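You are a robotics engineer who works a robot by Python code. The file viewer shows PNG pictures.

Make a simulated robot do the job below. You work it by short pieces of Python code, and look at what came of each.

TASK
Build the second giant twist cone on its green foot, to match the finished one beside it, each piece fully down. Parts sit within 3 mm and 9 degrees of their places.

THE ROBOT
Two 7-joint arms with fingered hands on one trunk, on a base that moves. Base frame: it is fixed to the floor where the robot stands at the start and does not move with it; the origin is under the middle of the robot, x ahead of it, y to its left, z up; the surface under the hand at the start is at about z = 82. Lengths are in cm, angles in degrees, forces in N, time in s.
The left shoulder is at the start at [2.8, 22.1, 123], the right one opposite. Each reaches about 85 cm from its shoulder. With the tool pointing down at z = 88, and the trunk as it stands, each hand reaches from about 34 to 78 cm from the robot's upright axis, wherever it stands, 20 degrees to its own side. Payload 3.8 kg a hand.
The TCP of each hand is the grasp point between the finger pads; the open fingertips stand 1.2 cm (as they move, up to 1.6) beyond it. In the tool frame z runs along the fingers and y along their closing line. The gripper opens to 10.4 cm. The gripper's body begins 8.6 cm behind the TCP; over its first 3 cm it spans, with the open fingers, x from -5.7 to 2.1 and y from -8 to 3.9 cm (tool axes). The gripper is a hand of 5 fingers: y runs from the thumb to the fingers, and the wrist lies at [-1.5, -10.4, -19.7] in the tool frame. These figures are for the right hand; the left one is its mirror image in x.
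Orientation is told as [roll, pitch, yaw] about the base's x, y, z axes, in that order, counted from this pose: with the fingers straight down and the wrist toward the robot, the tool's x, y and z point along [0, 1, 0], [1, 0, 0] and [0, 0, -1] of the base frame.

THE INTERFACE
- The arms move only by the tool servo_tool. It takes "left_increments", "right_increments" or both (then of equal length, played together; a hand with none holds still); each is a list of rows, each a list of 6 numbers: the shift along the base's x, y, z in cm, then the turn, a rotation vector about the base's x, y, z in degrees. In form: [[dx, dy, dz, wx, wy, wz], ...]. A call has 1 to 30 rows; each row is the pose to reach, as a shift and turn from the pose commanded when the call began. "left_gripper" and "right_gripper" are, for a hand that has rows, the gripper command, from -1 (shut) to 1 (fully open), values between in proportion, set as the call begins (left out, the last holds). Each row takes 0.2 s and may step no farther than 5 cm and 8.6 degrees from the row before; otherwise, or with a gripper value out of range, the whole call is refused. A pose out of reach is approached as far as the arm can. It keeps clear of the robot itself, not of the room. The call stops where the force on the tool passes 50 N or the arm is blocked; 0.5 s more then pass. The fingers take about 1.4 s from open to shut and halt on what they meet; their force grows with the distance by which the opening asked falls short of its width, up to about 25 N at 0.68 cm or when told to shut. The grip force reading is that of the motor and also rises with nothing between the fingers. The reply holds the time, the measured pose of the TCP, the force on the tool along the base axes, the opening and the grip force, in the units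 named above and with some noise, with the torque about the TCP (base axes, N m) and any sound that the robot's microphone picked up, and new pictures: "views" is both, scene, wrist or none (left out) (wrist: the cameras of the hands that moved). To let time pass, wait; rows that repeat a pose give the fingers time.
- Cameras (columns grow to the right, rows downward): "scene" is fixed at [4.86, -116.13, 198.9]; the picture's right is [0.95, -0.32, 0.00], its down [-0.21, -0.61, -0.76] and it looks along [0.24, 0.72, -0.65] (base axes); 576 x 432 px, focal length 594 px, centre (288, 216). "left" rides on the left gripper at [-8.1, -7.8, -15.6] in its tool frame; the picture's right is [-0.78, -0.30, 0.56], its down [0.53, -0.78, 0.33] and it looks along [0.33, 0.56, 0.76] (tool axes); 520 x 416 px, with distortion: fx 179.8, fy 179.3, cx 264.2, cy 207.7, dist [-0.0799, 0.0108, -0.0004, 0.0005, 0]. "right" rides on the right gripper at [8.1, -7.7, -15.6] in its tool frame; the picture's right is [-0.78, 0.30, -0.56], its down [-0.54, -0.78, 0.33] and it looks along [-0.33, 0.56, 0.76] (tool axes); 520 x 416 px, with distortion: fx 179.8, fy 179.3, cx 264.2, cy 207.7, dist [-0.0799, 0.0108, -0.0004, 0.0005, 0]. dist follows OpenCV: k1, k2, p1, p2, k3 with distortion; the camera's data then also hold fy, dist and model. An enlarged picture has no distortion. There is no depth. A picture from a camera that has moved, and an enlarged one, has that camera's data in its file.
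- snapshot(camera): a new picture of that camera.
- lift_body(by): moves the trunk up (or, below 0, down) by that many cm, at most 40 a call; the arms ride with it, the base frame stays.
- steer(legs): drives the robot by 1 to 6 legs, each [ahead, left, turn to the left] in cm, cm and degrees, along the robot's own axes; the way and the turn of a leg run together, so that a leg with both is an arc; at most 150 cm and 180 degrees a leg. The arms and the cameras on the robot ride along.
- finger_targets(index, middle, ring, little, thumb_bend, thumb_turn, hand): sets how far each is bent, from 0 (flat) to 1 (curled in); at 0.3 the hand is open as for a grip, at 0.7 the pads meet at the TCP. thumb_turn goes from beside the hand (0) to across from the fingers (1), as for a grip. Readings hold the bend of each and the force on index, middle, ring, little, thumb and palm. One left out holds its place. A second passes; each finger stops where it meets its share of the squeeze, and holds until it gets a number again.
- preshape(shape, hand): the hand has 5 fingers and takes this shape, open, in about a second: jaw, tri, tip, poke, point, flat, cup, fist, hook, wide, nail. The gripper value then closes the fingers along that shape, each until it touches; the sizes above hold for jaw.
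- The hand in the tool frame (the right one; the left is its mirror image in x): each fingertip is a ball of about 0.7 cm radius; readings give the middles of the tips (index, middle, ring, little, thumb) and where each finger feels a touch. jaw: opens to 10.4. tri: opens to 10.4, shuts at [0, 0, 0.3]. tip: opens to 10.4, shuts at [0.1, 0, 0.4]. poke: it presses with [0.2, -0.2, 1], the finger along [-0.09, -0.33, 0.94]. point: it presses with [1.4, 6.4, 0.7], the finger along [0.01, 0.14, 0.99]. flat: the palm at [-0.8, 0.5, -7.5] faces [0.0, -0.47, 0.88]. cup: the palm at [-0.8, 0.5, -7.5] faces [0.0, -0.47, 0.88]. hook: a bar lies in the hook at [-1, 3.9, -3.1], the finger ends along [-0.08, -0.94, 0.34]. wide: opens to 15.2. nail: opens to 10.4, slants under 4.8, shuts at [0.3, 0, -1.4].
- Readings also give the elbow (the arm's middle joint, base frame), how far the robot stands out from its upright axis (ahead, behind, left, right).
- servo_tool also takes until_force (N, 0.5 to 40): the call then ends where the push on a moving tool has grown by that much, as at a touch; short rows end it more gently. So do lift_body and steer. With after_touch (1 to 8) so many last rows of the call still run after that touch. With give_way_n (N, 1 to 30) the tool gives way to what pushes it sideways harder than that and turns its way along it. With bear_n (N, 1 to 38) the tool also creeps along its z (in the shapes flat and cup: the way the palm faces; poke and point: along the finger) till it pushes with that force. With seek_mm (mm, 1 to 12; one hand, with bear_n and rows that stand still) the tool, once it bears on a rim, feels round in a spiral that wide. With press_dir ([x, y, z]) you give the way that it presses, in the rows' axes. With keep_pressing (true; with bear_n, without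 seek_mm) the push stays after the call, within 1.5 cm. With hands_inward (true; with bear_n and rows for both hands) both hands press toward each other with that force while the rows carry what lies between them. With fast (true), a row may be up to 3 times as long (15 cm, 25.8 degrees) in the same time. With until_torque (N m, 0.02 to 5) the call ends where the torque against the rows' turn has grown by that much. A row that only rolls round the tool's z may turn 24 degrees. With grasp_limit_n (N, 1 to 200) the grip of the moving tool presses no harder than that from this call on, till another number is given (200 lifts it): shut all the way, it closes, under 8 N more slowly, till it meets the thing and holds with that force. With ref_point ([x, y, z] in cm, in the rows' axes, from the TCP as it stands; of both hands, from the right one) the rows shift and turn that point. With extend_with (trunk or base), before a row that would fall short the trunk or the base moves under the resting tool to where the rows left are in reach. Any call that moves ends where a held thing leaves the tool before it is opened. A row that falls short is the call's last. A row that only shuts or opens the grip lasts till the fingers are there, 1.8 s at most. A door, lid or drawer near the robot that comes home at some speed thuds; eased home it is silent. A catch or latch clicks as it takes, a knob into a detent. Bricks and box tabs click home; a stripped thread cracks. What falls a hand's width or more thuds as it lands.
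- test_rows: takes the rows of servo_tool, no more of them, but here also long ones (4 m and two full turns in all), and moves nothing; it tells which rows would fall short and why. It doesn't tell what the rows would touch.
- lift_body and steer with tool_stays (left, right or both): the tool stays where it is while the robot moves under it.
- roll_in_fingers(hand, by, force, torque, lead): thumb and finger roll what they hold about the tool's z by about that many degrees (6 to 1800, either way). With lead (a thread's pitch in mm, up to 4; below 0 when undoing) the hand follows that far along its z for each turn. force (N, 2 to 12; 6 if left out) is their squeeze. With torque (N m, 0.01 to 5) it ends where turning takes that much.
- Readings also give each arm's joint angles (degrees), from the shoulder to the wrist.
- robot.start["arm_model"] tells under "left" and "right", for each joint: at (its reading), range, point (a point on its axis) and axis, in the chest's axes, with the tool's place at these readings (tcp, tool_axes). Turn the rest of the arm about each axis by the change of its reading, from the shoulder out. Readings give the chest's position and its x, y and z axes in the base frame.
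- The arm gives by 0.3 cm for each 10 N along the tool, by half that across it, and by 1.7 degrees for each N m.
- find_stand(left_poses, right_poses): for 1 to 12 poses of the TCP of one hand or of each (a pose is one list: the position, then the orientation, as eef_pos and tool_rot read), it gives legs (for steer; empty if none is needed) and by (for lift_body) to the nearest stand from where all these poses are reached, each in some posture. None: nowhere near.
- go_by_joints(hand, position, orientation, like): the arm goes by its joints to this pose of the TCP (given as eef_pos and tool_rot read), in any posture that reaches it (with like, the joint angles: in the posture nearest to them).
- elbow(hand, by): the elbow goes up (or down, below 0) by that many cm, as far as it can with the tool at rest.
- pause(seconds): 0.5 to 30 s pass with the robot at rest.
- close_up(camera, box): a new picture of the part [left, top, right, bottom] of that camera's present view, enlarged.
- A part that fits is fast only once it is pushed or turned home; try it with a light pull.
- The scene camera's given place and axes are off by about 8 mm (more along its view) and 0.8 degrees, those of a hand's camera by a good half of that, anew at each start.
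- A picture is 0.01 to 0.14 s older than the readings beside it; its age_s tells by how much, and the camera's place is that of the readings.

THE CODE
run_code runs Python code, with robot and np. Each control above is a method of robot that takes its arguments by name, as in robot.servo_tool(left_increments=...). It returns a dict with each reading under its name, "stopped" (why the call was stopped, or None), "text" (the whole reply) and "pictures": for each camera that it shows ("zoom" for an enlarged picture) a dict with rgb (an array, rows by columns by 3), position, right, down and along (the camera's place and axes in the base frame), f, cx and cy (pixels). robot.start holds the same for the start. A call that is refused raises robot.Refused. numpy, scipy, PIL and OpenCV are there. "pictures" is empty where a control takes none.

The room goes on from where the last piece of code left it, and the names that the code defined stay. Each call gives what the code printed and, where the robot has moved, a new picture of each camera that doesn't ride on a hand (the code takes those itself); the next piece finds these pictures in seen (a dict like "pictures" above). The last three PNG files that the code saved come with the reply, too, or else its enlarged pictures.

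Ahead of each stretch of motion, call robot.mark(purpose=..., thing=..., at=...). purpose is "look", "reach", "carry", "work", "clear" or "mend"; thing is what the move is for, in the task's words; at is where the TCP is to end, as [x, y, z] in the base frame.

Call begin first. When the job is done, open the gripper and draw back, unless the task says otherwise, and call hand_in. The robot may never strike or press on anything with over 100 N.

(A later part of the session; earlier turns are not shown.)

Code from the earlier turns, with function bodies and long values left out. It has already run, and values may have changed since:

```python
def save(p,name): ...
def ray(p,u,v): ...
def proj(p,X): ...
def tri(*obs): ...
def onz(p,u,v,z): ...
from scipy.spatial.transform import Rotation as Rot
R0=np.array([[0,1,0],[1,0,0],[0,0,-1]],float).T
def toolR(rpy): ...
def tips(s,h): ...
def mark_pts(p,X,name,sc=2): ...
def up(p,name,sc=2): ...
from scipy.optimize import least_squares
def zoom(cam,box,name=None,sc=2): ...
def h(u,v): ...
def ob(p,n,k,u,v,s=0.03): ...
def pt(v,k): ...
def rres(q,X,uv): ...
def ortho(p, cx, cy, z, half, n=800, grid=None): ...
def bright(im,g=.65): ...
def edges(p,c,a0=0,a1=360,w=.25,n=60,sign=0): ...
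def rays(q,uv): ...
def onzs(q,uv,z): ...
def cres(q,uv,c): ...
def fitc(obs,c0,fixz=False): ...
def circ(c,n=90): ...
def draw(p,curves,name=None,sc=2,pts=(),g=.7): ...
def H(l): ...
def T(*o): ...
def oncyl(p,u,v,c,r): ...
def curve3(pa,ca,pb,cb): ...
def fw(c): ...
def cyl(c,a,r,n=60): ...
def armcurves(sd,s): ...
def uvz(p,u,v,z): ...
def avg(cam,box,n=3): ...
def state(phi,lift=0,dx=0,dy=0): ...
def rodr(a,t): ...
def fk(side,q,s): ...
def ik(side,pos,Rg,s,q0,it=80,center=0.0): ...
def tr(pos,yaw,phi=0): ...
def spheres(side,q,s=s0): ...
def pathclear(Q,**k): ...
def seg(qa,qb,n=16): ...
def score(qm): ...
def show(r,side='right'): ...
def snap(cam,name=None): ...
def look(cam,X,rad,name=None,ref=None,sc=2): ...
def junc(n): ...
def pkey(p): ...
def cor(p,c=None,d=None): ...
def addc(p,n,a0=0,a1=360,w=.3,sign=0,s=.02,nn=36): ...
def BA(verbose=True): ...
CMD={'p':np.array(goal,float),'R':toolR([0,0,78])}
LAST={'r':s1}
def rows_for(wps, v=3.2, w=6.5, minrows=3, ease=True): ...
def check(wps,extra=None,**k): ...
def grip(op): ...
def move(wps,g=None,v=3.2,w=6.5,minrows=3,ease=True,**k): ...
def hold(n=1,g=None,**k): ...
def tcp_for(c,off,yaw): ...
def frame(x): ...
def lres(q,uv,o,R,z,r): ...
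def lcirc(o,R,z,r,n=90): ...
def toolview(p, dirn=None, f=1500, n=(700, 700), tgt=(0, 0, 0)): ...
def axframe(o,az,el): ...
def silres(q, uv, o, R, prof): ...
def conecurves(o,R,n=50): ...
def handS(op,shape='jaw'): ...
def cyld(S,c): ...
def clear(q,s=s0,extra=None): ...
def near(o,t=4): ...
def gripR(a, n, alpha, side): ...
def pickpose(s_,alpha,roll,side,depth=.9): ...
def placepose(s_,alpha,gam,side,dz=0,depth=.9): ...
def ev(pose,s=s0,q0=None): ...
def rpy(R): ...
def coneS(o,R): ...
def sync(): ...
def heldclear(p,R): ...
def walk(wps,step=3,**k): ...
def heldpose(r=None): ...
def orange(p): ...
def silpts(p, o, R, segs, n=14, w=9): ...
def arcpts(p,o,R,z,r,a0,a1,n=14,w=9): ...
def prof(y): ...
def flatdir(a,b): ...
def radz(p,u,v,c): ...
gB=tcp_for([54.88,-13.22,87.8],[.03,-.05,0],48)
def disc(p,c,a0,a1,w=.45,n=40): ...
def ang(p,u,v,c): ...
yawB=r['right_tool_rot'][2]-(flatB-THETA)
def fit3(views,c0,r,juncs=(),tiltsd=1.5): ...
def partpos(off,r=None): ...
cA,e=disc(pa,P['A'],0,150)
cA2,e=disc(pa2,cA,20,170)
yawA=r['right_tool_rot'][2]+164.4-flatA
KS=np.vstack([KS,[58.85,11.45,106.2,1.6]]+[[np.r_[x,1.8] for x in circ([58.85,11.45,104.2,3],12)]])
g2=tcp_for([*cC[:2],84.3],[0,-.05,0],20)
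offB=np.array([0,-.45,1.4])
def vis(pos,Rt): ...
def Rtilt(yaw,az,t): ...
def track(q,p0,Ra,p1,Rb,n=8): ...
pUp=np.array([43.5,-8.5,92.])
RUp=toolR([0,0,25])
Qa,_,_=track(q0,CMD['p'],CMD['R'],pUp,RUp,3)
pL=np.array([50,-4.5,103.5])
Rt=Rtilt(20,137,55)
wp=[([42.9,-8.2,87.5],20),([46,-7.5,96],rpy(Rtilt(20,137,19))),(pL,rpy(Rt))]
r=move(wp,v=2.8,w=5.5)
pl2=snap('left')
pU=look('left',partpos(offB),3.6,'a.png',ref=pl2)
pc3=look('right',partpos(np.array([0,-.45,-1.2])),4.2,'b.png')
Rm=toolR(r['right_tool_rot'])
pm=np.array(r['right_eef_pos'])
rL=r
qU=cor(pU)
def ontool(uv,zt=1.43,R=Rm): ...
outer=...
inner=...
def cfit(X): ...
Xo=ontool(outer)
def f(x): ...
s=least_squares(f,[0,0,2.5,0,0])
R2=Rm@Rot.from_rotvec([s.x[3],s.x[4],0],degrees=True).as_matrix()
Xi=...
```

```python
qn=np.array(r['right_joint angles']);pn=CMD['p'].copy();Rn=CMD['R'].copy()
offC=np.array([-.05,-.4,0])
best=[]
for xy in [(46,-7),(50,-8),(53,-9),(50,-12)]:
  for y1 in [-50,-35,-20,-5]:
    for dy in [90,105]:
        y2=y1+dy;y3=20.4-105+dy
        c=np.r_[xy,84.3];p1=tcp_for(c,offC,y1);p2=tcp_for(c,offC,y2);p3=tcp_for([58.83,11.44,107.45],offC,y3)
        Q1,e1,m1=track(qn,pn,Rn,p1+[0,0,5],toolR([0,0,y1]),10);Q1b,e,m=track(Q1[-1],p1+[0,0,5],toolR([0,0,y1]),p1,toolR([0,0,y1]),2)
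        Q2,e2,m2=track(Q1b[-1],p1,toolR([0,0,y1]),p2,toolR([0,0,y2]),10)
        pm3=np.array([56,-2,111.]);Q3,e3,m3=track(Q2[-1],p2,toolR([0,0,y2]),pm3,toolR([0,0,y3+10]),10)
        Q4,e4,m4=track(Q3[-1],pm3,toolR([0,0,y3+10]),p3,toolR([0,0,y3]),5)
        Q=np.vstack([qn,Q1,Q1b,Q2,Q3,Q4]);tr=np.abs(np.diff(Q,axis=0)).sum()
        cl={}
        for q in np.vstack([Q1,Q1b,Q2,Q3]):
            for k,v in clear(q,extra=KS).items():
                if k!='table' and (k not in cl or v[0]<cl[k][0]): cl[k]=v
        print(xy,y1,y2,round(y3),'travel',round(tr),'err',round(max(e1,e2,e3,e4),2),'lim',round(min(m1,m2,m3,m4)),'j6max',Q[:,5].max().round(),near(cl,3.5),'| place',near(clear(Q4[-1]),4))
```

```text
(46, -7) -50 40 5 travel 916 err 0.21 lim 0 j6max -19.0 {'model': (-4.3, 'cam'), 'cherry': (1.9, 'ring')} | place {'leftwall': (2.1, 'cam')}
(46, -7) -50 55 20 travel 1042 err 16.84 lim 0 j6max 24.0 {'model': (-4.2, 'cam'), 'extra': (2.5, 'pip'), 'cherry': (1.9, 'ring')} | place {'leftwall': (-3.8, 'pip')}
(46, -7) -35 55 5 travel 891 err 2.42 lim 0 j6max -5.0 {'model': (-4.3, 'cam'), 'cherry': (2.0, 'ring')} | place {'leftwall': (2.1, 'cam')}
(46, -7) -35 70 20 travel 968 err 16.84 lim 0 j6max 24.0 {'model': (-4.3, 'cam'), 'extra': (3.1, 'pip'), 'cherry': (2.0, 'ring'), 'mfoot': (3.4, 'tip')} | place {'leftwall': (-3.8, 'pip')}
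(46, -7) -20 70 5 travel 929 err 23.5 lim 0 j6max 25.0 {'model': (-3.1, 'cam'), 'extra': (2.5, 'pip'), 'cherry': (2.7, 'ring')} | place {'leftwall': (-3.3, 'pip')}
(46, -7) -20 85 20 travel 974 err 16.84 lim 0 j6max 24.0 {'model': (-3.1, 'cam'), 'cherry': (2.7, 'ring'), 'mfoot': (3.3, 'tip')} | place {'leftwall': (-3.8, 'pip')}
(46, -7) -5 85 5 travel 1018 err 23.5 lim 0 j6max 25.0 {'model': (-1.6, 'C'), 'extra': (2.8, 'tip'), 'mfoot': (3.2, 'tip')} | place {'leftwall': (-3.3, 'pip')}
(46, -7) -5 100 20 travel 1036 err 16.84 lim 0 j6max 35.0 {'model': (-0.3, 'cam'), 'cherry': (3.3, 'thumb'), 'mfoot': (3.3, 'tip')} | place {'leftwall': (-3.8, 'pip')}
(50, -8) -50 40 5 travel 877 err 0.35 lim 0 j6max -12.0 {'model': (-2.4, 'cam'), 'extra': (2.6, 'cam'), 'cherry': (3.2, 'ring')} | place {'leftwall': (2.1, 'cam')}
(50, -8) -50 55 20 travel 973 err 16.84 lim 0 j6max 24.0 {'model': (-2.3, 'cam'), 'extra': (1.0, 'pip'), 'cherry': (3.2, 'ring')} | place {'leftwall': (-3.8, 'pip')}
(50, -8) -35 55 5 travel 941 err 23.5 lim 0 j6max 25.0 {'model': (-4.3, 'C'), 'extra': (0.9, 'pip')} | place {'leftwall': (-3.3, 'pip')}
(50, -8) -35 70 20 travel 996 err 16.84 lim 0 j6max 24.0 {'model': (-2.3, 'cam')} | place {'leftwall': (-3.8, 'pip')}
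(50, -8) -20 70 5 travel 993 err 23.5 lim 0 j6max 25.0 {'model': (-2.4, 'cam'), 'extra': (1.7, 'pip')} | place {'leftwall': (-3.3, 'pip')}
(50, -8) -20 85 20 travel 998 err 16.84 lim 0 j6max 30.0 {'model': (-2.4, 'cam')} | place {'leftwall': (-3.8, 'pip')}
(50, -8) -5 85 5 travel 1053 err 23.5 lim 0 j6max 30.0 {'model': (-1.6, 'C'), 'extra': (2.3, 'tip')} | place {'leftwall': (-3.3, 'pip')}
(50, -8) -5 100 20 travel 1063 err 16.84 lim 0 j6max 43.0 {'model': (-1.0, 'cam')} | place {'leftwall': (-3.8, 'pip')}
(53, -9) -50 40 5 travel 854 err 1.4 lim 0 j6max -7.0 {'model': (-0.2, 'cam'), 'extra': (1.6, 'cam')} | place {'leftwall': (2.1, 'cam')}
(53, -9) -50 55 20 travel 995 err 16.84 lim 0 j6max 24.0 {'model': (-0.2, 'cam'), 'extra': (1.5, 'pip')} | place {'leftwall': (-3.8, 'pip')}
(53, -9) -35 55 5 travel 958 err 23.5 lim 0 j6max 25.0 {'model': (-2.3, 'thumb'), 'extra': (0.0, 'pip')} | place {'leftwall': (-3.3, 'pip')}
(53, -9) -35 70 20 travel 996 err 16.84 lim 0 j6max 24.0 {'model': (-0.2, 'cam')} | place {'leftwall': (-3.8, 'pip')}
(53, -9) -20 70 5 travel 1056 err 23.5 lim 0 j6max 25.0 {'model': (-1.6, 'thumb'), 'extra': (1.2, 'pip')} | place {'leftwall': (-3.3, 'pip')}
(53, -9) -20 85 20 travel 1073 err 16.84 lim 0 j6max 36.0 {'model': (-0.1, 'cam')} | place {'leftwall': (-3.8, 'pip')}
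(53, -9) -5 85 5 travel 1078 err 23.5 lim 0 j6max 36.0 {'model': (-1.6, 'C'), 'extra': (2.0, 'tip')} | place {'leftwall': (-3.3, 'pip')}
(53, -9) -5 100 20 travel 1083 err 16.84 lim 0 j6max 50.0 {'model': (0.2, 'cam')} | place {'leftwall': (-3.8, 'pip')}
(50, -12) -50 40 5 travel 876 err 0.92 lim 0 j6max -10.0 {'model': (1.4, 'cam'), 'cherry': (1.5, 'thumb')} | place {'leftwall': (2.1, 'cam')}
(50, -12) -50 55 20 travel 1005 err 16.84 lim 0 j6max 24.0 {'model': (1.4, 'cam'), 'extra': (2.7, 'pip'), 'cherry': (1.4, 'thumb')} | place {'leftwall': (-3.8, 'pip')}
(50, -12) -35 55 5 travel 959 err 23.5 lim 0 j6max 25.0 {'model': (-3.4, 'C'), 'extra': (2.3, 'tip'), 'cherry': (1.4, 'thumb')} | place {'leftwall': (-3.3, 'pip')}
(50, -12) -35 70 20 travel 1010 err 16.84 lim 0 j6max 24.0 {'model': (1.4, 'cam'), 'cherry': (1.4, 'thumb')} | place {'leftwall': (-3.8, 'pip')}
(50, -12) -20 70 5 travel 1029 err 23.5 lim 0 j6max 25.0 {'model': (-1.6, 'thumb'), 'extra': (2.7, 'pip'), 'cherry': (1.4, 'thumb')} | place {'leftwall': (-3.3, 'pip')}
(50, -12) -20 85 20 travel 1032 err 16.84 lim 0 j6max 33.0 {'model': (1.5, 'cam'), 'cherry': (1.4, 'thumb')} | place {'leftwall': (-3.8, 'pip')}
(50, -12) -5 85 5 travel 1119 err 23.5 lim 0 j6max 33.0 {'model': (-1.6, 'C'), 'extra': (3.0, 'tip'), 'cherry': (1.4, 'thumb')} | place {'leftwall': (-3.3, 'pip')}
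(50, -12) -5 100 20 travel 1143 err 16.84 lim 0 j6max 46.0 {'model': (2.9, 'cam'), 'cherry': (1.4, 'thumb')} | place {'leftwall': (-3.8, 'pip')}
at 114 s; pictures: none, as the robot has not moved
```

```python
np.set_printoptions(linewidth=200,suppress=True)
for xy,y1,y2 in [((52,-12),-5,85),((52,-12),-30,60),((50,-9),5,95)]:
    c=np.r_[xy,84.3];p1=tcp_for(c,offC,y1);p2=tcp_for(c,offC,y2)
    Q1,e1,m1=track(qn,pn,Rn,p1+[0,0,5],toolR([0,0,y1]),10);Q1b,e,m=track(Q1[-1],p1+[0,0,5],toolR([0,0,y1]),p1,toolR([0,0,y1]),2)
    Q2,e2,m2=track(Q1b[-1],p1,toolR([0,0,y1]),p2,toolR([0,0,y2]),9)
    print(xy,y1,y2);
    for q in np.vstack([Q1[1::2],Q1b[-1:],Q2]): print('  ',q.round(0),{k:v for k,v in near(clear(q,extra=KS),4).items() if k!='table'})
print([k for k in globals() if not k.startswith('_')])
```

```text
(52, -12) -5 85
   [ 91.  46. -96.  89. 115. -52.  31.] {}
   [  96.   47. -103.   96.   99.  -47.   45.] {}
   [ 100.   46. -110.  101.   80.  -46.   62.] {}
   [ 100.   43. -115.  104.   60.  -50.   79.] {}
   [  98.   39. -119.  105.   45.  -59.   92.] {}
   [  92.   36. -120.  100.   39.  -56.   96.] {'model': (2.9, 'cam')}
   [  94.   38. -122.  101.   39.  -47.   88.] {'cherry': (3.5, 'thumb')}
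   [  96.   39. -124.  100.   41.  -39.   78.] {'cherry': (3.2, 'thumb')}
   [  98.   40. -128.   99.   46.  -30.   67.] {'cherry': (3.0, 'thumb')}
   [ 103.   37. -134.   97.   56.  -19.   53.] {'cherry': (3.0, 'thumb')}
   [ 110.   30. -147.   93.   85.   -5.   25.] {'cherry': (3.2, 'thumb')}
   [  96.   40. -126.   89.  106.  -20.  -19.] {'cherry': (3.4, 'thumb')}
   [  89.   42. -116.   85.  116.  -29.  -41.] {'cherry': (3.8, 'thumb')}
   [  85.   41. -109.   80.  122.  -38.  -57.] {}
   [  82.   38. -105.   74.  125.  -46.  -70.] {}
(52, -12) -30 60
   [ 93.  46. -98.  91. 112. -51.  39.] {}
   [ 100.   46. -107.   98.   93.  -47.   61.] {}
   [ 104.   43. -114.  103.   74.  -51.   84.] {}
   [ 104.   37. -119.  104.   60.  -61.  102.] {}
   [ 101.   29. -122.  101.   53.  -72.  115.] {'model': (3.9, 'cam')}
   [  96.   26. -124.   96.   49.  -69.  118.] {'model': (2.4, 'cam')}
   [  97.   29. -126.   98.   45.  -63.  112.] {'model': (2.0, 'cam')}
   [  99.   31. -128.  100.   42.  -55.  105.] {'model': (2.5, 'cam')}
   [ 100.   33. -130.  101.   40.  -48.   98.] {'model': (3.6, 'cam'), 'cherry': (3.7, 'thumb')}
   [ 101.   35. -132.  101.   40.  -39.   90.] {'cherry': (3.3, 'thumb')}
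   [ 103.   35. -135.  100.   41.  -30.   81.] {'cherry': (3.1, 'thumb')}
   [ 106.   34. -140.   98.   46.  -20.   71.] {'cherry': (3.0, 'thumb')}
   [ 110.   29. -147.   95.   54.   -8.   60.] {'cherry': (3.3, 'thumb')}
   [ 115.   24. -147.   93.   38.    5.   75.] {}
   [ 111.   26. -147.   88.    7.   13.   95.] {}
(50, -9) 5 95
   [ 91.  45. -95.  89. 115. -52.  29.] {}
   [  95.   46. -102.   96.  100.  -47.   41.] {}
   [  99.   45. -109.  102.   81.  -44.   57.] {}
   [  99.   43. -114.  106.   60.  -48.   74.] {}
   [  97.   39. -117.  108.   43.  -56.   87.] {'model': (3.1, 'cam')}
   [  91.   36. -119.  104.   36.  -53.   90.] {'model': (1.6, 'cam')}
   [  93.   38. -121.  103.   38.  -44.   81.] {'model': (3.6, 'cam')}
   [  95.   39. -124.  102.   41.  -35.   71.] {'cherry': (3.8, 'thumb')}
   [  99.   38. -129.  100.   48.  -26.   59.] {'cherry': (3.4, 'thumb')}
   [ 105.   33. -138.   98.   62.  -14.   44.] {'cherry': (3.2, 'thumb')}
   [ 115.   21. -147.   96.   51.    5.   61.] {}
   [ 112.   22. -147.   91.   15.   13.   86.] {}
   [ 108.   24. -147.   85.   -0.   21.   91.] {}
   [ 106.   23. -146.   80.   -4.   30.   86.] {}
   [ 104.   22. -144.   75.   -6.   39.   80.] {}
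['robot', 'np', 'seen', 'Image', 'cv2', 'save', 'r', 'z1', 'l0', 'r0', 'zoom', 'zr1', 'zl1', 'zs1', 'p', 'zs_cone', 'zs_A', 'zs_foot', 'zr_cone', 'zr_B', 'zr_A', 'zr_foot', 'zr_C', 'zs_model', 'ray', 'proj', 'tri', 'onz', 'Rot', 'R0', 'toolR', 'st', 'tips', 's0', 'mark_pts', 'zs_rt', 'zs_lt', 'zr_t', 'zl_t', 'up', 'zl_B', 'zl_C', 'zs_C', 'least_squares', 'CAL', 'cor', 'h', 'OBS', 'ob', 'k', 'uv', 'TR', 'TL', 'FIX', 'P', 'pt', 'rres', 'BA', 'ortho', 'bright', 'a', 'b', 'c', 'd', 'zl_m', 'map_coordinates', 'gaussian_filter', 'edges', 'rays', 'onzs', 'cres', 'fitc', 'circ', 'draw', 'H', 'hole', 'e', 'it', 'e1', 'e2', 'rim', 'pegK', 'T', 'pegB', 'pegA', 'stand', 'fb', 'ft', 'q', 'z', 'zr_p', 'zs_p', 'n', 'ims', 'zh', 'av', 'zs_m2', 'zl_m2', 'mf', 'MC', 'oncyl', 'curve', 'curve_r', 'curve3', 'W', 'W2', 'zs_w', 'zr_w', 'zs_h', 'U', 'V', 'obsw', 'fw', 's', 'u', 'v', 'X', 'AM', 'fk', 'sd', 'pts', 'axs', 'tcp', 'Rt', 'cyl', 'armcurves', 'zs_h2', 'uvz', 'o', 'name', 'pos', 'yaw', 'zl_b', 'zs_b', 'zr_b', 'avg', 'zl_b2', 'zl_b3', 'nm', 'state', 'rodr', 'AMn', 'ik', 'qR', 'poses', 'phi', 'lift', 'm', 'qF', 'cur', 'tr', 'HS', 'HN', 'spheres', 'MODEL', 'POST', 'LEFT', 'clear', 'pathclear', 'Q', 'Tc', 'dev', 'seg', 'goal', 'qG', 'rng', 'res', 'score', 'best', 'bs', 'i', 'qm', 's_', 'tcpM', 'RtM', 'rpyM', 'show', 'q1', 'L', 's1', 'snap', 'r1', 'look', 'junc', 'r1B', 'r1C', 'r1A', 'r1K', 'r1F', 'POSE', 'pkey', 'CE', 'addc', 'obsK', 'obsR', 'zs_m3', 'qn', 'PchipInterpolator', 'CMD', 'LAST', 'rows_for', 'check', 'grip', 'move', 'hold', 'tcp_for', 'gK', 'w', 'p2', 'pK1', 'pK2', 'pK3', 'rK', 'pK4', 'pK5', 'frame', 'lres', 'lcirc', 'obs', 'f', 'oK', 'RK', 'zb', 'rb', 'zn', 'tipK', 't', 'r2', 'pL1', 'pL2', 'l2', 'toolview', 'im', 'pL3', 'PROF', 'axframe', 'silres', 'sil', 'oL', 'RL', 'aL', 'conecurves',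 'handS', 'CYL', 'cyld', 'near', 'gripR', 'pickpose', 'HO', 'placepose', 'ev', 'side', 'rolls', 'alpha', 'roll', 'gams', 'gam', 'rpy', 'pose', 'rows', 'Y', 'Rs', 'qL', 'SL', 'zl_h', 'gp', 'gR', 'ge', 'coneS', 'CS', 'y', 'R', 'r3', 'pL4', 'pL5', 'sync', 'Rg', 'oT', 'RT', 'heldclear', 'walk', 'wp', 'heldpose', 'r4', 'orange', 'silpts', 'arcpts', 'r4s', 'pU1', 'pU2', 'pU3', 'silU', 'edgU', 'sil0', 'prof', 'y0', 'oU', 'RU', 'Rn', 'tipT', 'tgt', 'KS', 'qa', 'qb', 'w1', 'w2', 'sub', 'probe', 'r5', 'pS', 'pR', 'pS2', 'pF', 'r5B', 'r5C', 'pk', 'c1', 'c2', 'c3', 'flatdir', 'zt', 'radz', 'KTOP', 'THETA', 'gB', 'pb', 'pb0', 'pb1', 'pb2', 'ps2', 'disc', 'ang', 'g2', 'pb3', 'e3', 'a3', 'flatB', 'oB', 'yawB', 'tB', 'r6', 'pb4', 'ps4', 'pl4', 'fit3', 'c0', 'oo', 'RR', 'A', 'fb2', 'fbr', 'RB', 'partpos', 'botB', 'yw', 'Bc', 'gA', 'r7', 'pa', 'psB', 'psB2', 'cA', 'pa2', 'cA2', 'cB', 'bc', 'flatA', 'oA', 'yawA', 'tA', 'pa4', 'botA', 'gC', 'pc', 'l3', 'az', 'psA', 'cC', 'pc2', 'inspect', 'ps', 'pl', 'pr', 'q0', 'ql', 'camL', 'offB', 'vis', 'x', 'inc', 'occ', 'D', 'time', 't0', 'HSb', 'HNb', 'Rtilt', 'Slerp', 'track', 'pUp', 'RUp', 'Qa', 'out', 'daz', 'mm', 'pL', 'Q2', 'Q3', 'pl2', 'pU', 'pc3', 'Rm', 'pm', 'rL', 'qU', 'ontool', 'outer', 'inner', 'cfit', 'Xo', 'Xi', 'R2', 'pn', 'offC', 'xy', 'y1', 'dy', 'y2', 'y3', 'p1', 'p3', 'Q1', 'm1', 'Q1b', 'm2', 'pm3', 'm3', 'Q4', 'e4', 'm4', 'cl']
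at 114 s; pictures: none, as the robot has not moved
```

```python
print(yawB,yawA,gB,g2)
def sim(q,p,R,segs,pr=False):
    cl={};Q=[q];em=0;mm=99
    for p1,R1,n in segs:
        R1=toolR([0,0,R1]) if np.isscalar(R1) else R1
        Qs,e,m=track(Q[-1],p,R,np.array(p1,float),R1,n);Q+=list(Qs);p,R=np.array(p1,float),R1;em=max(em,e);mm=min(mm,m)
        if pr: print('   ',Qs[-1].round(0),round(e,2))
    Q=np.array(Q)
    for q in Q:
        for k,v in clear(q,extra=KS).items():
            if k!='table' and (k not in cl or v[0]<cl[k][0]): cl[k]=v
    print('travel',round(np.abs(np.diff(Q,axis=0)).sum()),'err',round(em,2),'lim',round(mm),'j6max',Q[:,5].max().round(),near(cl,4.5));return Q
for xy in [(53,-14),(54,-12),(52,-16)]:
  for y1 in (-60,-70):
    y2=y1+95;y3=10.4;c=np.r_[xy,84.3];p1=tcp_for(c,offC,y1);p3=tcp_for([58.83,11.44,110.2],offC,y3)
    print(xy,y1)
    Q=sim(qn,pn,Rn,[(p1+[0,0,14],toolR([0,0,-5]),6),(p1+[0,0,3],y1,6),(p1,y1,2),(c,y2,10),(c+[1,1,10],y3,4),([56.5,-2,111],y3,6),(p3,y3,5)],pr=(xy==(53,-14)))
```

```text
51.668290031156715 71.9599348114426 [ 54.93575088 -13.20291668  87.8       ] [42.69834234 -8.12513166 84.3       ]
(53, -14) -60
    [ 109.   45. -116.  109.   57.  -62.   82.] 0.01
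    [  92.   23. -114.   86.   60.  -88.  131.] 0.0
    [  89.   22. -116.   83.   58.  -85.  132.] 0.0
    [ 108.   35. -143.   95.   57.  -12.   56.] 0.01
    [ 116.   39. -133.  105.   59.  -40.   75.] 0.0
    [ 127.   23. -119.   92.   88.  -54.   61.] 0.0
    [ 118.   -3. -114.   64.   92.  -58.   59.] 0.0
travel 950 err 0.01 lim 4 j6max -12.0 {'leftwall': (3.0, 'cam'), 'model': (4.3, 'cam'), 'extra': (-0.6, 'C'), 'cherry': (3.0, 'thumb')}
(53, -14) -70
    [ 109.   45. -116.  110.   57.  -62.   82.] 0.01
    [  91.   21. -113.   81.   64.  -92.  136.] 0.01
    [  88.   19. -114.   78.   62.  -89.  137.] 0.0
    [ 103.   39. -135.   98.   47.  -24.   69.] 0.01
    [ 115.   39. -132.  105.   59.  -41.   75.] 0.0
    [ 126.   23. -118.   92.   87.  -55.   61.] 0.0
    [ 118.   -2. -114.   64.   91.  -58.   60.] 0.0
travel 915 err 0.01 lim 12 j6max -24.0 {'leftwall': (3.0, 'cam'), 'model': (4.2, 'cam'), 'extra': (-0.6, 'C'), 'cherry': (3.0, 'thumb')}
(54, -12) -60
travel 936 err 0.01 lim 4 j6max -12.0 {'leftwall': (3.0, 'cam'), 'model': (2.9, 'cam'), 'extra': (-0.6, 'C'), 'cherry': (4.4, 'thumb')}
(54, -12) -70
travel 901 err 0.01 lim 12 j6max -24.0 {'leftwall': (3.0, 'cam'), 'model': (2.8, 'j6'), 'extra': (-0.6, 'C'), 'cherry': (4.4, 'thumb')}
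(52, -16) -60
travel 968 err 0.01 lim 3 j6max -12.0 {'leftwall': (3.0, 'cam'), 'extra': (-0.6, 'C'), 'cherry': (1.9, 'thumb'), 'stand': (2.9, 'pip')}
(52, -16) -70
travel 930 err 0.01 lim 11 j6max -24.0 {'leftwall': (3.0, 'cam'), 'extra': (-0.6, 'C'), 'cherry': (1.9, 'thumb'), 'stand': (2.8, 'pip')}
at 114 s; pictures: none, as the robot has not moved
```

```python
cS=np.array([53.5,-13.5,84.3]);y1=-70;p1=tcp_for(cS,offC,y1)
wp=[(p1+[-1,2,13],[14,6,-18]),(p1+[0,0,5],-60),(p1+[0,0,1.0],y1)]
t=check(wp,extra=KS)
if t.startswith('every'):
    robot.mark(purpose='carry',thing='top tier (set on the tray to regrip for its keyed turn)',at=[float(x) for x in p1])
    r=move(wp,v=2.8,w=6.5)
```

```text
23 rows; every row is in reach 
  [  89.   18. -114.   77.   63.  -90.  136.] {'front': (7.7, 'j6'), 'leftwall': (20.8, 'cam'), 'table': (0.2, 'C'), 'model': (4.3, 'j6'), 'poster': (15.3, 'fore'), 'larm': (18.2, 'j6'), 'extra': (6.3, 'cam'), 'cherry': (4.4, 'ring'), 'stand': (5.4, 'pip'), 'foot': (16.1, 'thumb'), 'mfoot': (13.8, 'tip')}
stopped: None t 118.7
   eef_pos [53.82, -13.75, 85.38]
   tool_rot [-0.3, 0.1, -69.5]
   wrist_force [-0.1, -0.8, -0.7]
   wrist_torque [0.0, 0.02, 0.03]
   opening 4.98
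   gripper_force 8.7
   finger forces [3.8, 5.0, 0.1, 0.0, 8.7, 0.0]
   fingertips [[0.98, 2.79, 0.39], [-0.92, 2.79, 0.44], [-2.59, -0.35, -6.52], [-3.72, -0.61, -6.91], [-0.01, -4.03, 0.29]]
   joint angles [88.4, 18.2, -113.2, 77.0, 63.1, -90.3, 135.5]
   elbow [31.17, -28.74, 119.39]
   chest [-1.06, 0.01, 123.19] ['right_touch: [[0.79, 2.37, 0.44], [-0.77, 2.25, 0.41], -, -, [0.02, -3.43, 0.33]]']
   cmd [ 53.68 -13.86  85.3 ]
at 119 s; pictures: scene
```

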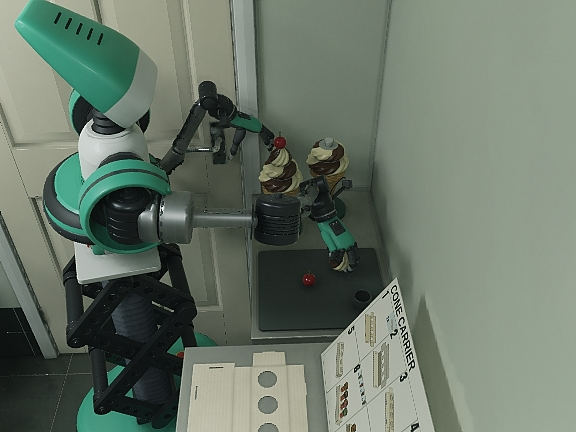

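```python
r=move([(p1+[0,0,-.35],y1)],v=.6,until_force=2.0)
pc4=look('right',partpos(np.array([0,-.45,-1.2])),4.2,'b.png')
psC=look('scene',partpos(np.array([0,-.45,-1.2])),4.5,'a.png')
```

```text
stopped: stopped in row 4 (right hand): the force on the tool changed by as much as was asked; the commanded pose now lies on the row's line, as far along as the tool got t 120.2
   eef_pos [53.62, -13.93, 84.26]
   tool_rot [-0.3, 0.1, -69.4]
   wrist_force [-0.5, -0.6, -0.7]
   wrist_torque [0.0, 0.01, -0.01]
   opening 5.04
   gripper_force 8.9
   finger forces [3.7, 5.9, 0.0, 0.0, 9.3, 0.0]
   fingertips [[0.98, 2.79, 0.39], [-0.96, 2.73, 0.31], [-2.59, -0.35, -6.52], [-3.72, -0.61, -6.91], [-0.01, -4.03, 0.29]]
   joint angles [87.1, 17.7, -113.4, 75.6, 62.2, -89.3, 135.4]
   elbow [30.99, -28.33, 118.52]
   chest [-1.05, 0.02, 123.19] ['right_touch: [[0.67, 2.31, 0.38], [-0.79, 2.16, 0.3], -, -, [0.13, -3.51, 0.3]]']
   cmd [ 53.62 -13.93  84.26]
at 120 s; pictures: scene, b.png, a.png
```

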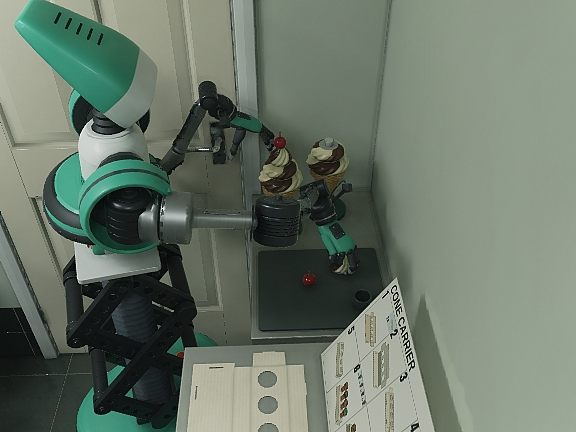

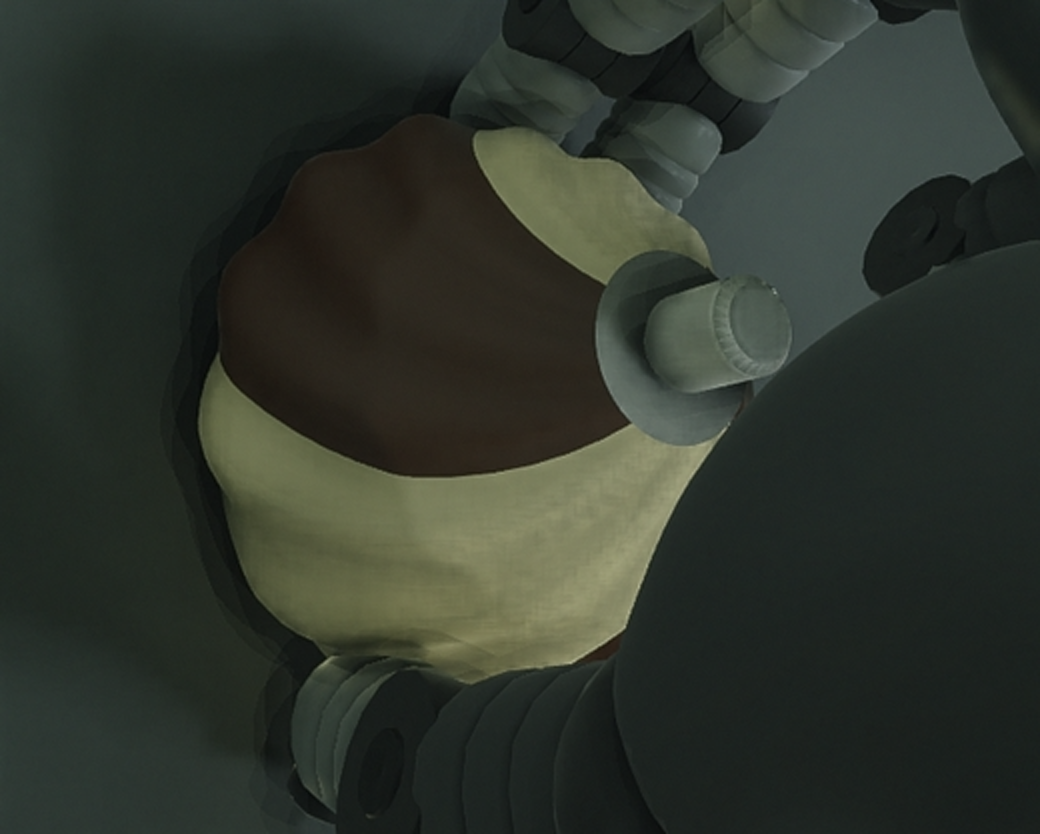

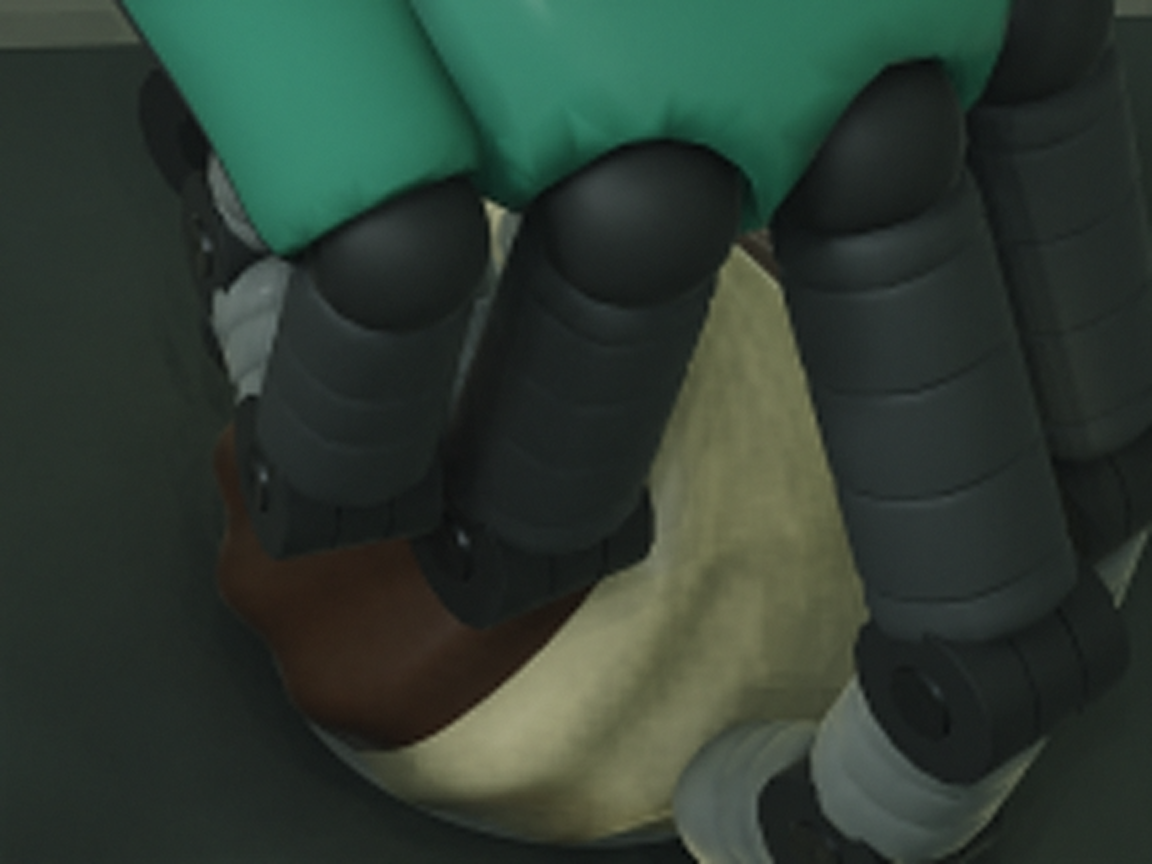

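```python
def intool(p,r):
    # picture p with its camera expressed in the tool frame of reading r, z flipped so that "up" is +z, heading 0 = tool y
    R=toolR(r['right_tool_rot'])@R0.T;o=np.array(r['right_eef_pos']);q=dict(p)
    q['position']=(p['position']-o)@R
    for k in ('right','down','along'): q[k]=p[k]@R
    return q
q3=intool(pc3,rL);c3_,e=disc(q3,[-.45,0,3.02,.9],30,250);print(c3_.round(2),len(e),ang(q3,529,297,c3_),ang(q3,553,437,c3_))
r4_=LAST['r'];q4=intool(pc4,r4_);c4_,e=disc(q4,[-.45,0,3.05,.9],30,250);print(c4_.round(2),len(e),ang(q4,606,286,c4_),ang(q4,631,424,c4_))
draw(q4,[circ(c4_)],'b.png',pts=e)
print('flat in hand',269.3-20.4)
print(partpos(np.array([c4_[1],c4_[0],0])))
```

```text
[-0.52 -0.01  3.02  0.9 ] 39 78.04383678318705 166.3944708661848
[-0.45  0.08  3.05  0.9 ] 36 78.47885837880678 166.35933192982452
flat in hand 248.9
[ 53.53178384 -13.48032372  84.26039277]
at 120 s; pictures: b.png
```

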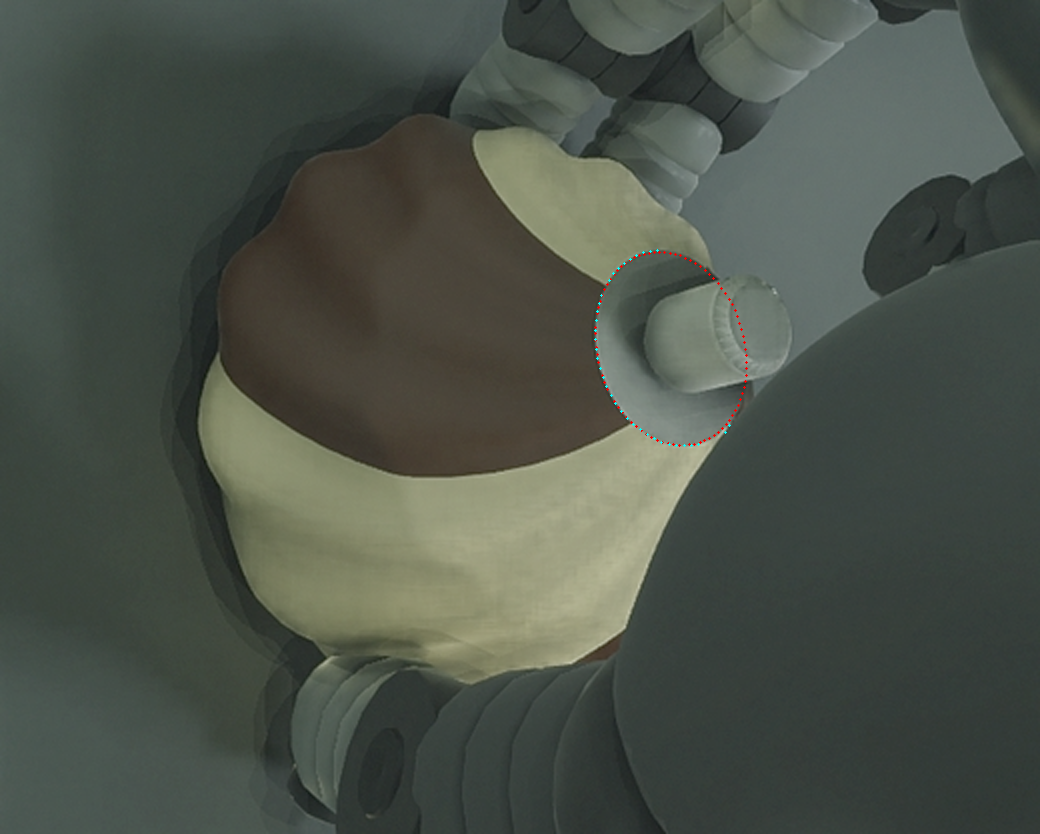

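```python
cS=np.array([53.53,-13.48,84.2]);y2=25
HS,HN=handS(8.6,'tri')
g2C=tcp_for(cS,[0,-.25,0],y2)
wp=[(cS+[0,0,.5],-55),(cS+[0,0,.6],5),(g2C,y2)]
t=check(wp,extra=KS)
if t.startswith('every'):
    robot.mark(purpose='reach',thing='top tier (regrip)',at=[float(x) for x in g2C])
    hold(3,g=grip(8.6))
    r=move(wp,w=7)
    pc5=look('right',cS+[0,0,1.4],4.2,'b.png')
    c5,e=disc(pc5,[cS[0],cS[1],87.32,.9],y2+30,y2+250);print(c5.round(2),len(e),(c5[:3]-r['right_eef_pos'])@toolR(r['right_tool_rot']))
```

```text
19 rows; every row is in reach 
  [ 102.   37. -134.   95.   49.  -24.   67.] {'front': (6.7, 'pip'), 'leftwall': (20.6, 'cam'), 'table': (0.8, 'tip'), 'model': (3.8, 'cam'), 'poster': (16.3, 'fore'), 'larm': (18.0, 'cam'), 'extra': (5.3, 'cam'), 'cherry': (2.2, 'thumb'), 'stand': (4.5, 'pip'), 'foot': (14.7, 'pip'), 'mfoot': (11.8, 'tip')}
stopped: None t 122.0
   eef_pos [53.63, -13.93, 84.23]
   tool_rot [-0.3, 0.1, -69.4]
   wrist_force [-0.1, -0.5, 0.8]
   wrist_torque [0.02, 0.01, -0.03]
   opening 8.6
   gripper_force 0.1
   finger forces [0.1, 0.0, 0.0, 0.0, 0.0, 0.1]
   fingertips [[0.9, 5.04, 0.42], [-0.91, 5.01, 0.43], [-2.55, -0.75, -5.46], [-3.63, -0.81, -6.23], [0.02, -5.07, 0.3]]
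   joint angles [87.0, 17.6, -113.4, 75.5, 62.2, -89.3, 135.4]
   elbow [31.41, -28.53, 118.46]
   chest [-1.06, 0.01, 123.19] []
stopped: None t 126.0
   eef_pos [53.83, -13.36, 84.3]
   tool_rot [-0.2, -0.1, 24.7]
   wrist_force [-1.0, -0.3, -0.2]
   wrist_torque [0.0, 0.0, 0.0]
   opening 8.6
   gripper_force 0.1
   finger forces [0.1, 0.0, 0.0, 0.1, 0.0, 0.0]
   fingertips [[0.9, 5.04, 0.42], [-0.91, 5.01, 0.43], [-2.55, -0.75, -5.46], [-3.63, -0.81, -6.23], [0.02, -5.07, 0.3]]
   joint angles [96.2, 41.1, -125.0, 95.5, 50.0, -28.8, 59.2]
   elbow [26.47, -39.24, 122.12]
   chest [-1.09, 0.02, 123.06] []
   cmd [ 53.76 -13.37  84.2 ]
[ 53.59 -13.37  87.32   0.9 ] 38 [ 0.07814388 -0.21763647 -3.02067562]
at 126 s; pictures: scene, b.png
```

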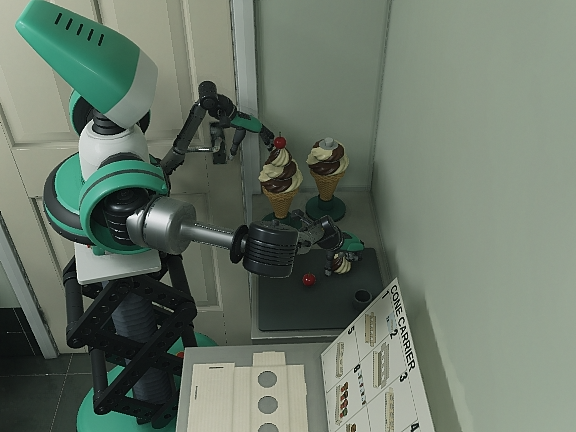

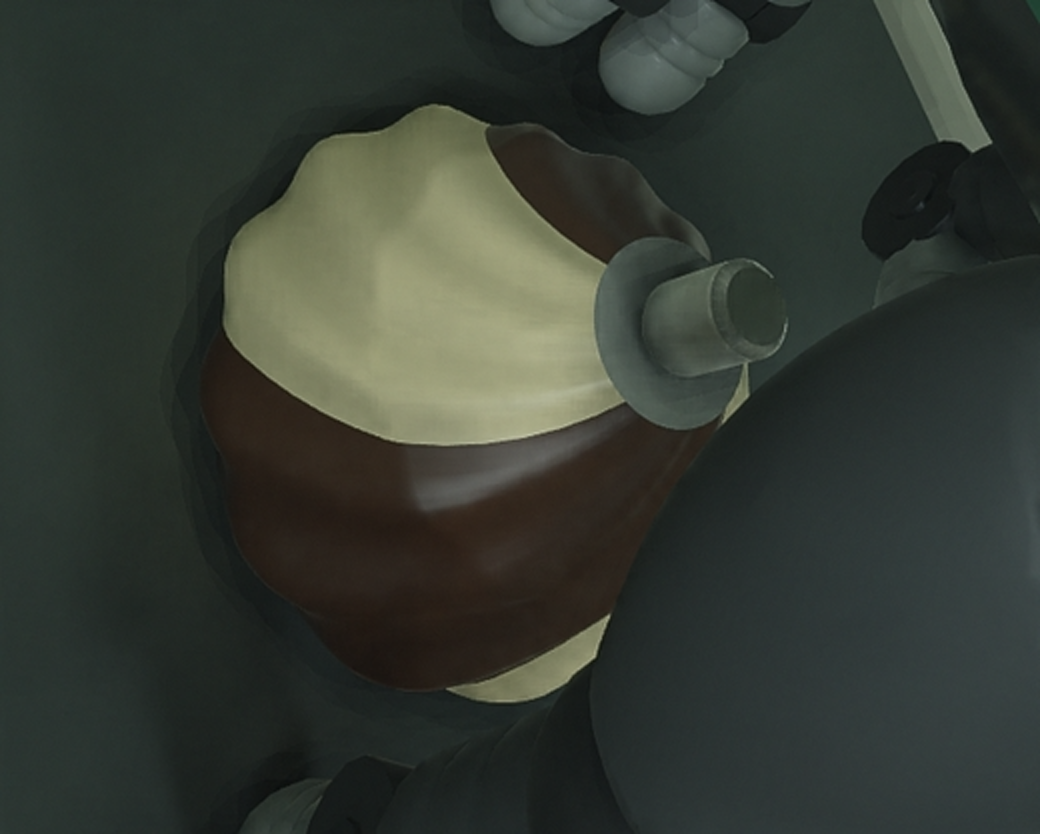

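```python
r=hold(5,g=-1,grasp_limit_n=9);r5_=r
pc6=look('right',cS+[0,0,1.4],4.2,'b.png')
q6=intool(pc6,r);c6,e=disc(q6,[-.4,0.05,3.02,.9],30,250);print(c6.round(2),len(e))
psA2=look('scene',[58.83,11.44,106.6],2.6,'a.png')
```

```text
stopped: None t 128.5
   eef_pos [53.8, -13.35, 84.3]
   tool_rot [-0.2, -0.1, 24.5]
   wrist_force [0.0, 0.9, -0.3]
   wrist_torque [0.06, 0.0, 0.02]
   opening 5.06
   gripper_force 9.1
   finger forces [4.7, 4.2, 0.0, 0.0, 8.7, 0.1]
   fingertips [[0.94, 3.26, 0.37], [-0.89, 3.19, 0.32], [-2.55, -0.64, -6.22], [-3.52, -0.72, -6.76], [-0.07, -3.45, 0.3]]
   joint angles [96.1, 41.1, -125.0, 95.5, 49.9, -28.9, 59.4]
   elbow [26.47, -39.24, 122.12]
   chest [-1.12, 0.02, 123.07] ['right_touch: [[0.85, 2.8, 0.36], [-0.69, 2.74, 0.51], -, -, [0.02, -2.88, 0.02]]']
[-0.07  0.07  3.02  0.9 ] 38
at 129 s; pictures: scene, b.png, a.png
```

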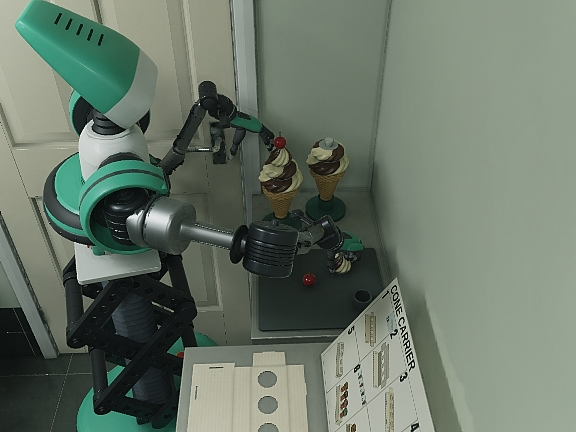

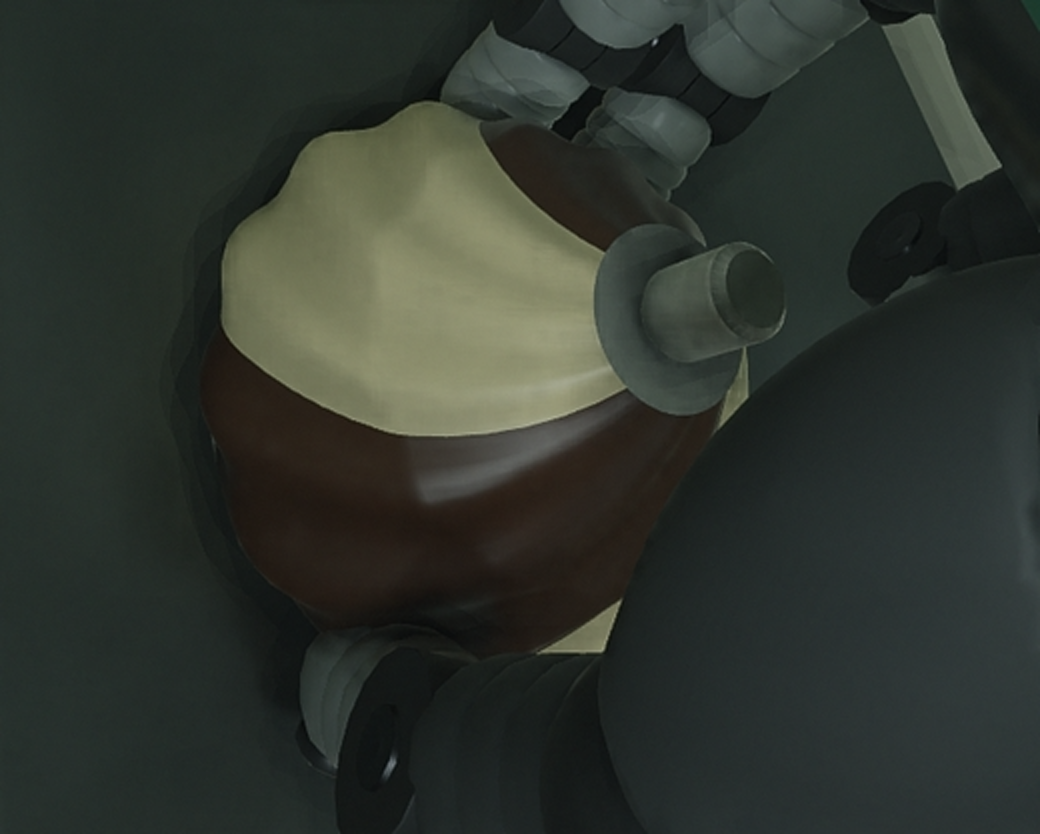

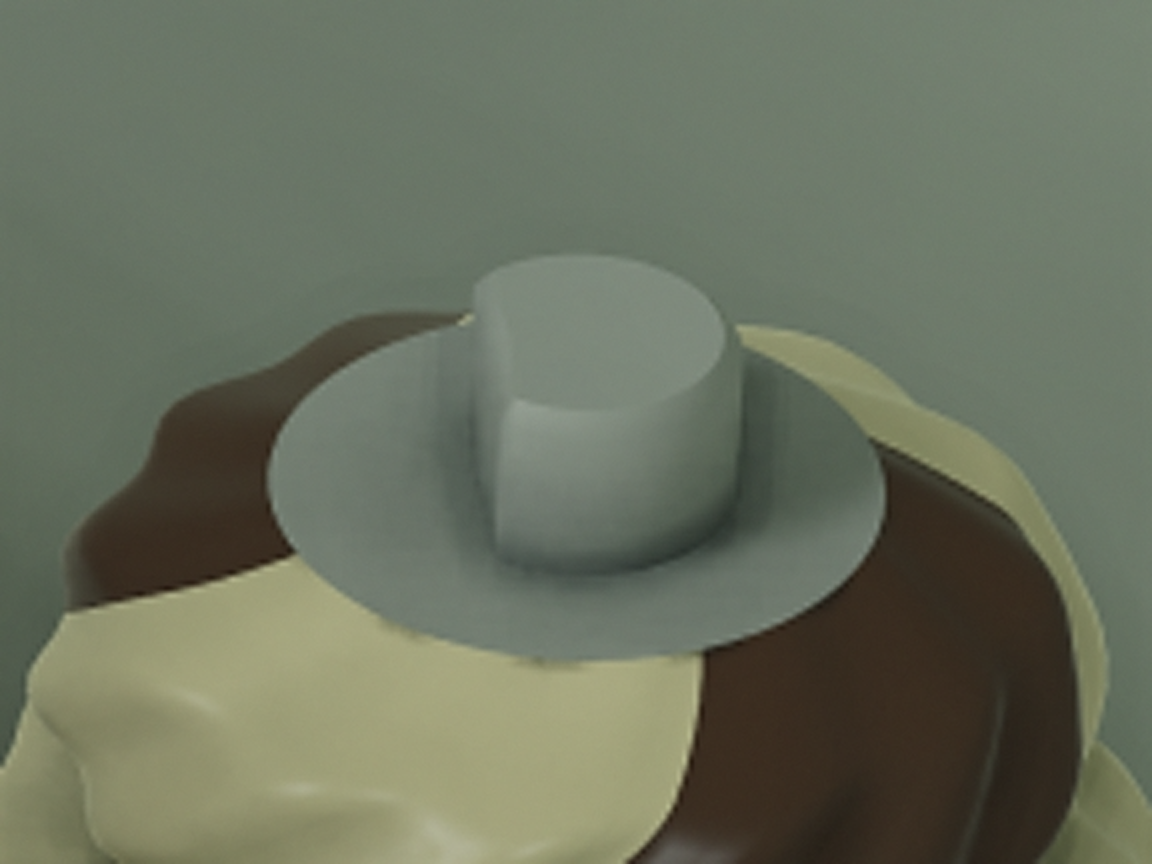

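```python
print('pre',ang(pc5,608,263,c5)-24.7,ang(pc5,626,403,c5)-24.7,'post',ang(q6,607,251,c6),ang(q6,628,389,c6))
print('A r',cA,cA2)
cA3,e=disc(psA2,[58.83,11.44,106.0,cA[3]],140,400);print(cA3.round(2),len(e))
qs=cor(psA2)
print('junc',ang(psA2,298,553,cA3),ang(psA2,704,650,cA3),ang(psA2,870,437,cA3))
for z in (107.7,107.8):
    a=onz(qs,*h(488,288),z);b=onz(qs,*h(513,397),z);print(a.round(2),b.round(2),flatdir(b,a),flatdir(a,b))
draw(psA2,[circ(cA3),circ([cA3[0],cA3[1],107.75,1.2]),circ([cA3[0],cA3[1],106,1.35])],'a.png',g=1)
pl3=snap('left');plA=look('left',[58.83,11.44,106.6],3.0,'b.png',ref=pl3)
draw(plA,[circ(cA3),circ([cA3[0],cA3[1],107.75,1.2]),circ([cA3[0],cA3[1],106,1.35])],'b.png',g=1);
```

```text
pre 73.32173772938835 163.0095945610823 post 74.53343178014948 164.51531461384405
A r [ 34.36195957 -22.46425195  86.13145429   2.70421895] [ 34.50866491 -22.59605681  86.13145429   2.70421895]
[ 58.84  11.41 106.     2.7 ] 36
junc 184.34930812766484 272.62257265641693 357.20045186702714
[ 58.23  12.17 107.7 ] [ 57.83  10.52 107.7 ] 346.151908867556 166.15190886755602
[ 58.18  12.03 107.8 ] [ 57.77  10.38 107.8 ] 346.1519088675558 166.1519088675558
at 129 s; pictures: a.png, b.png
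```

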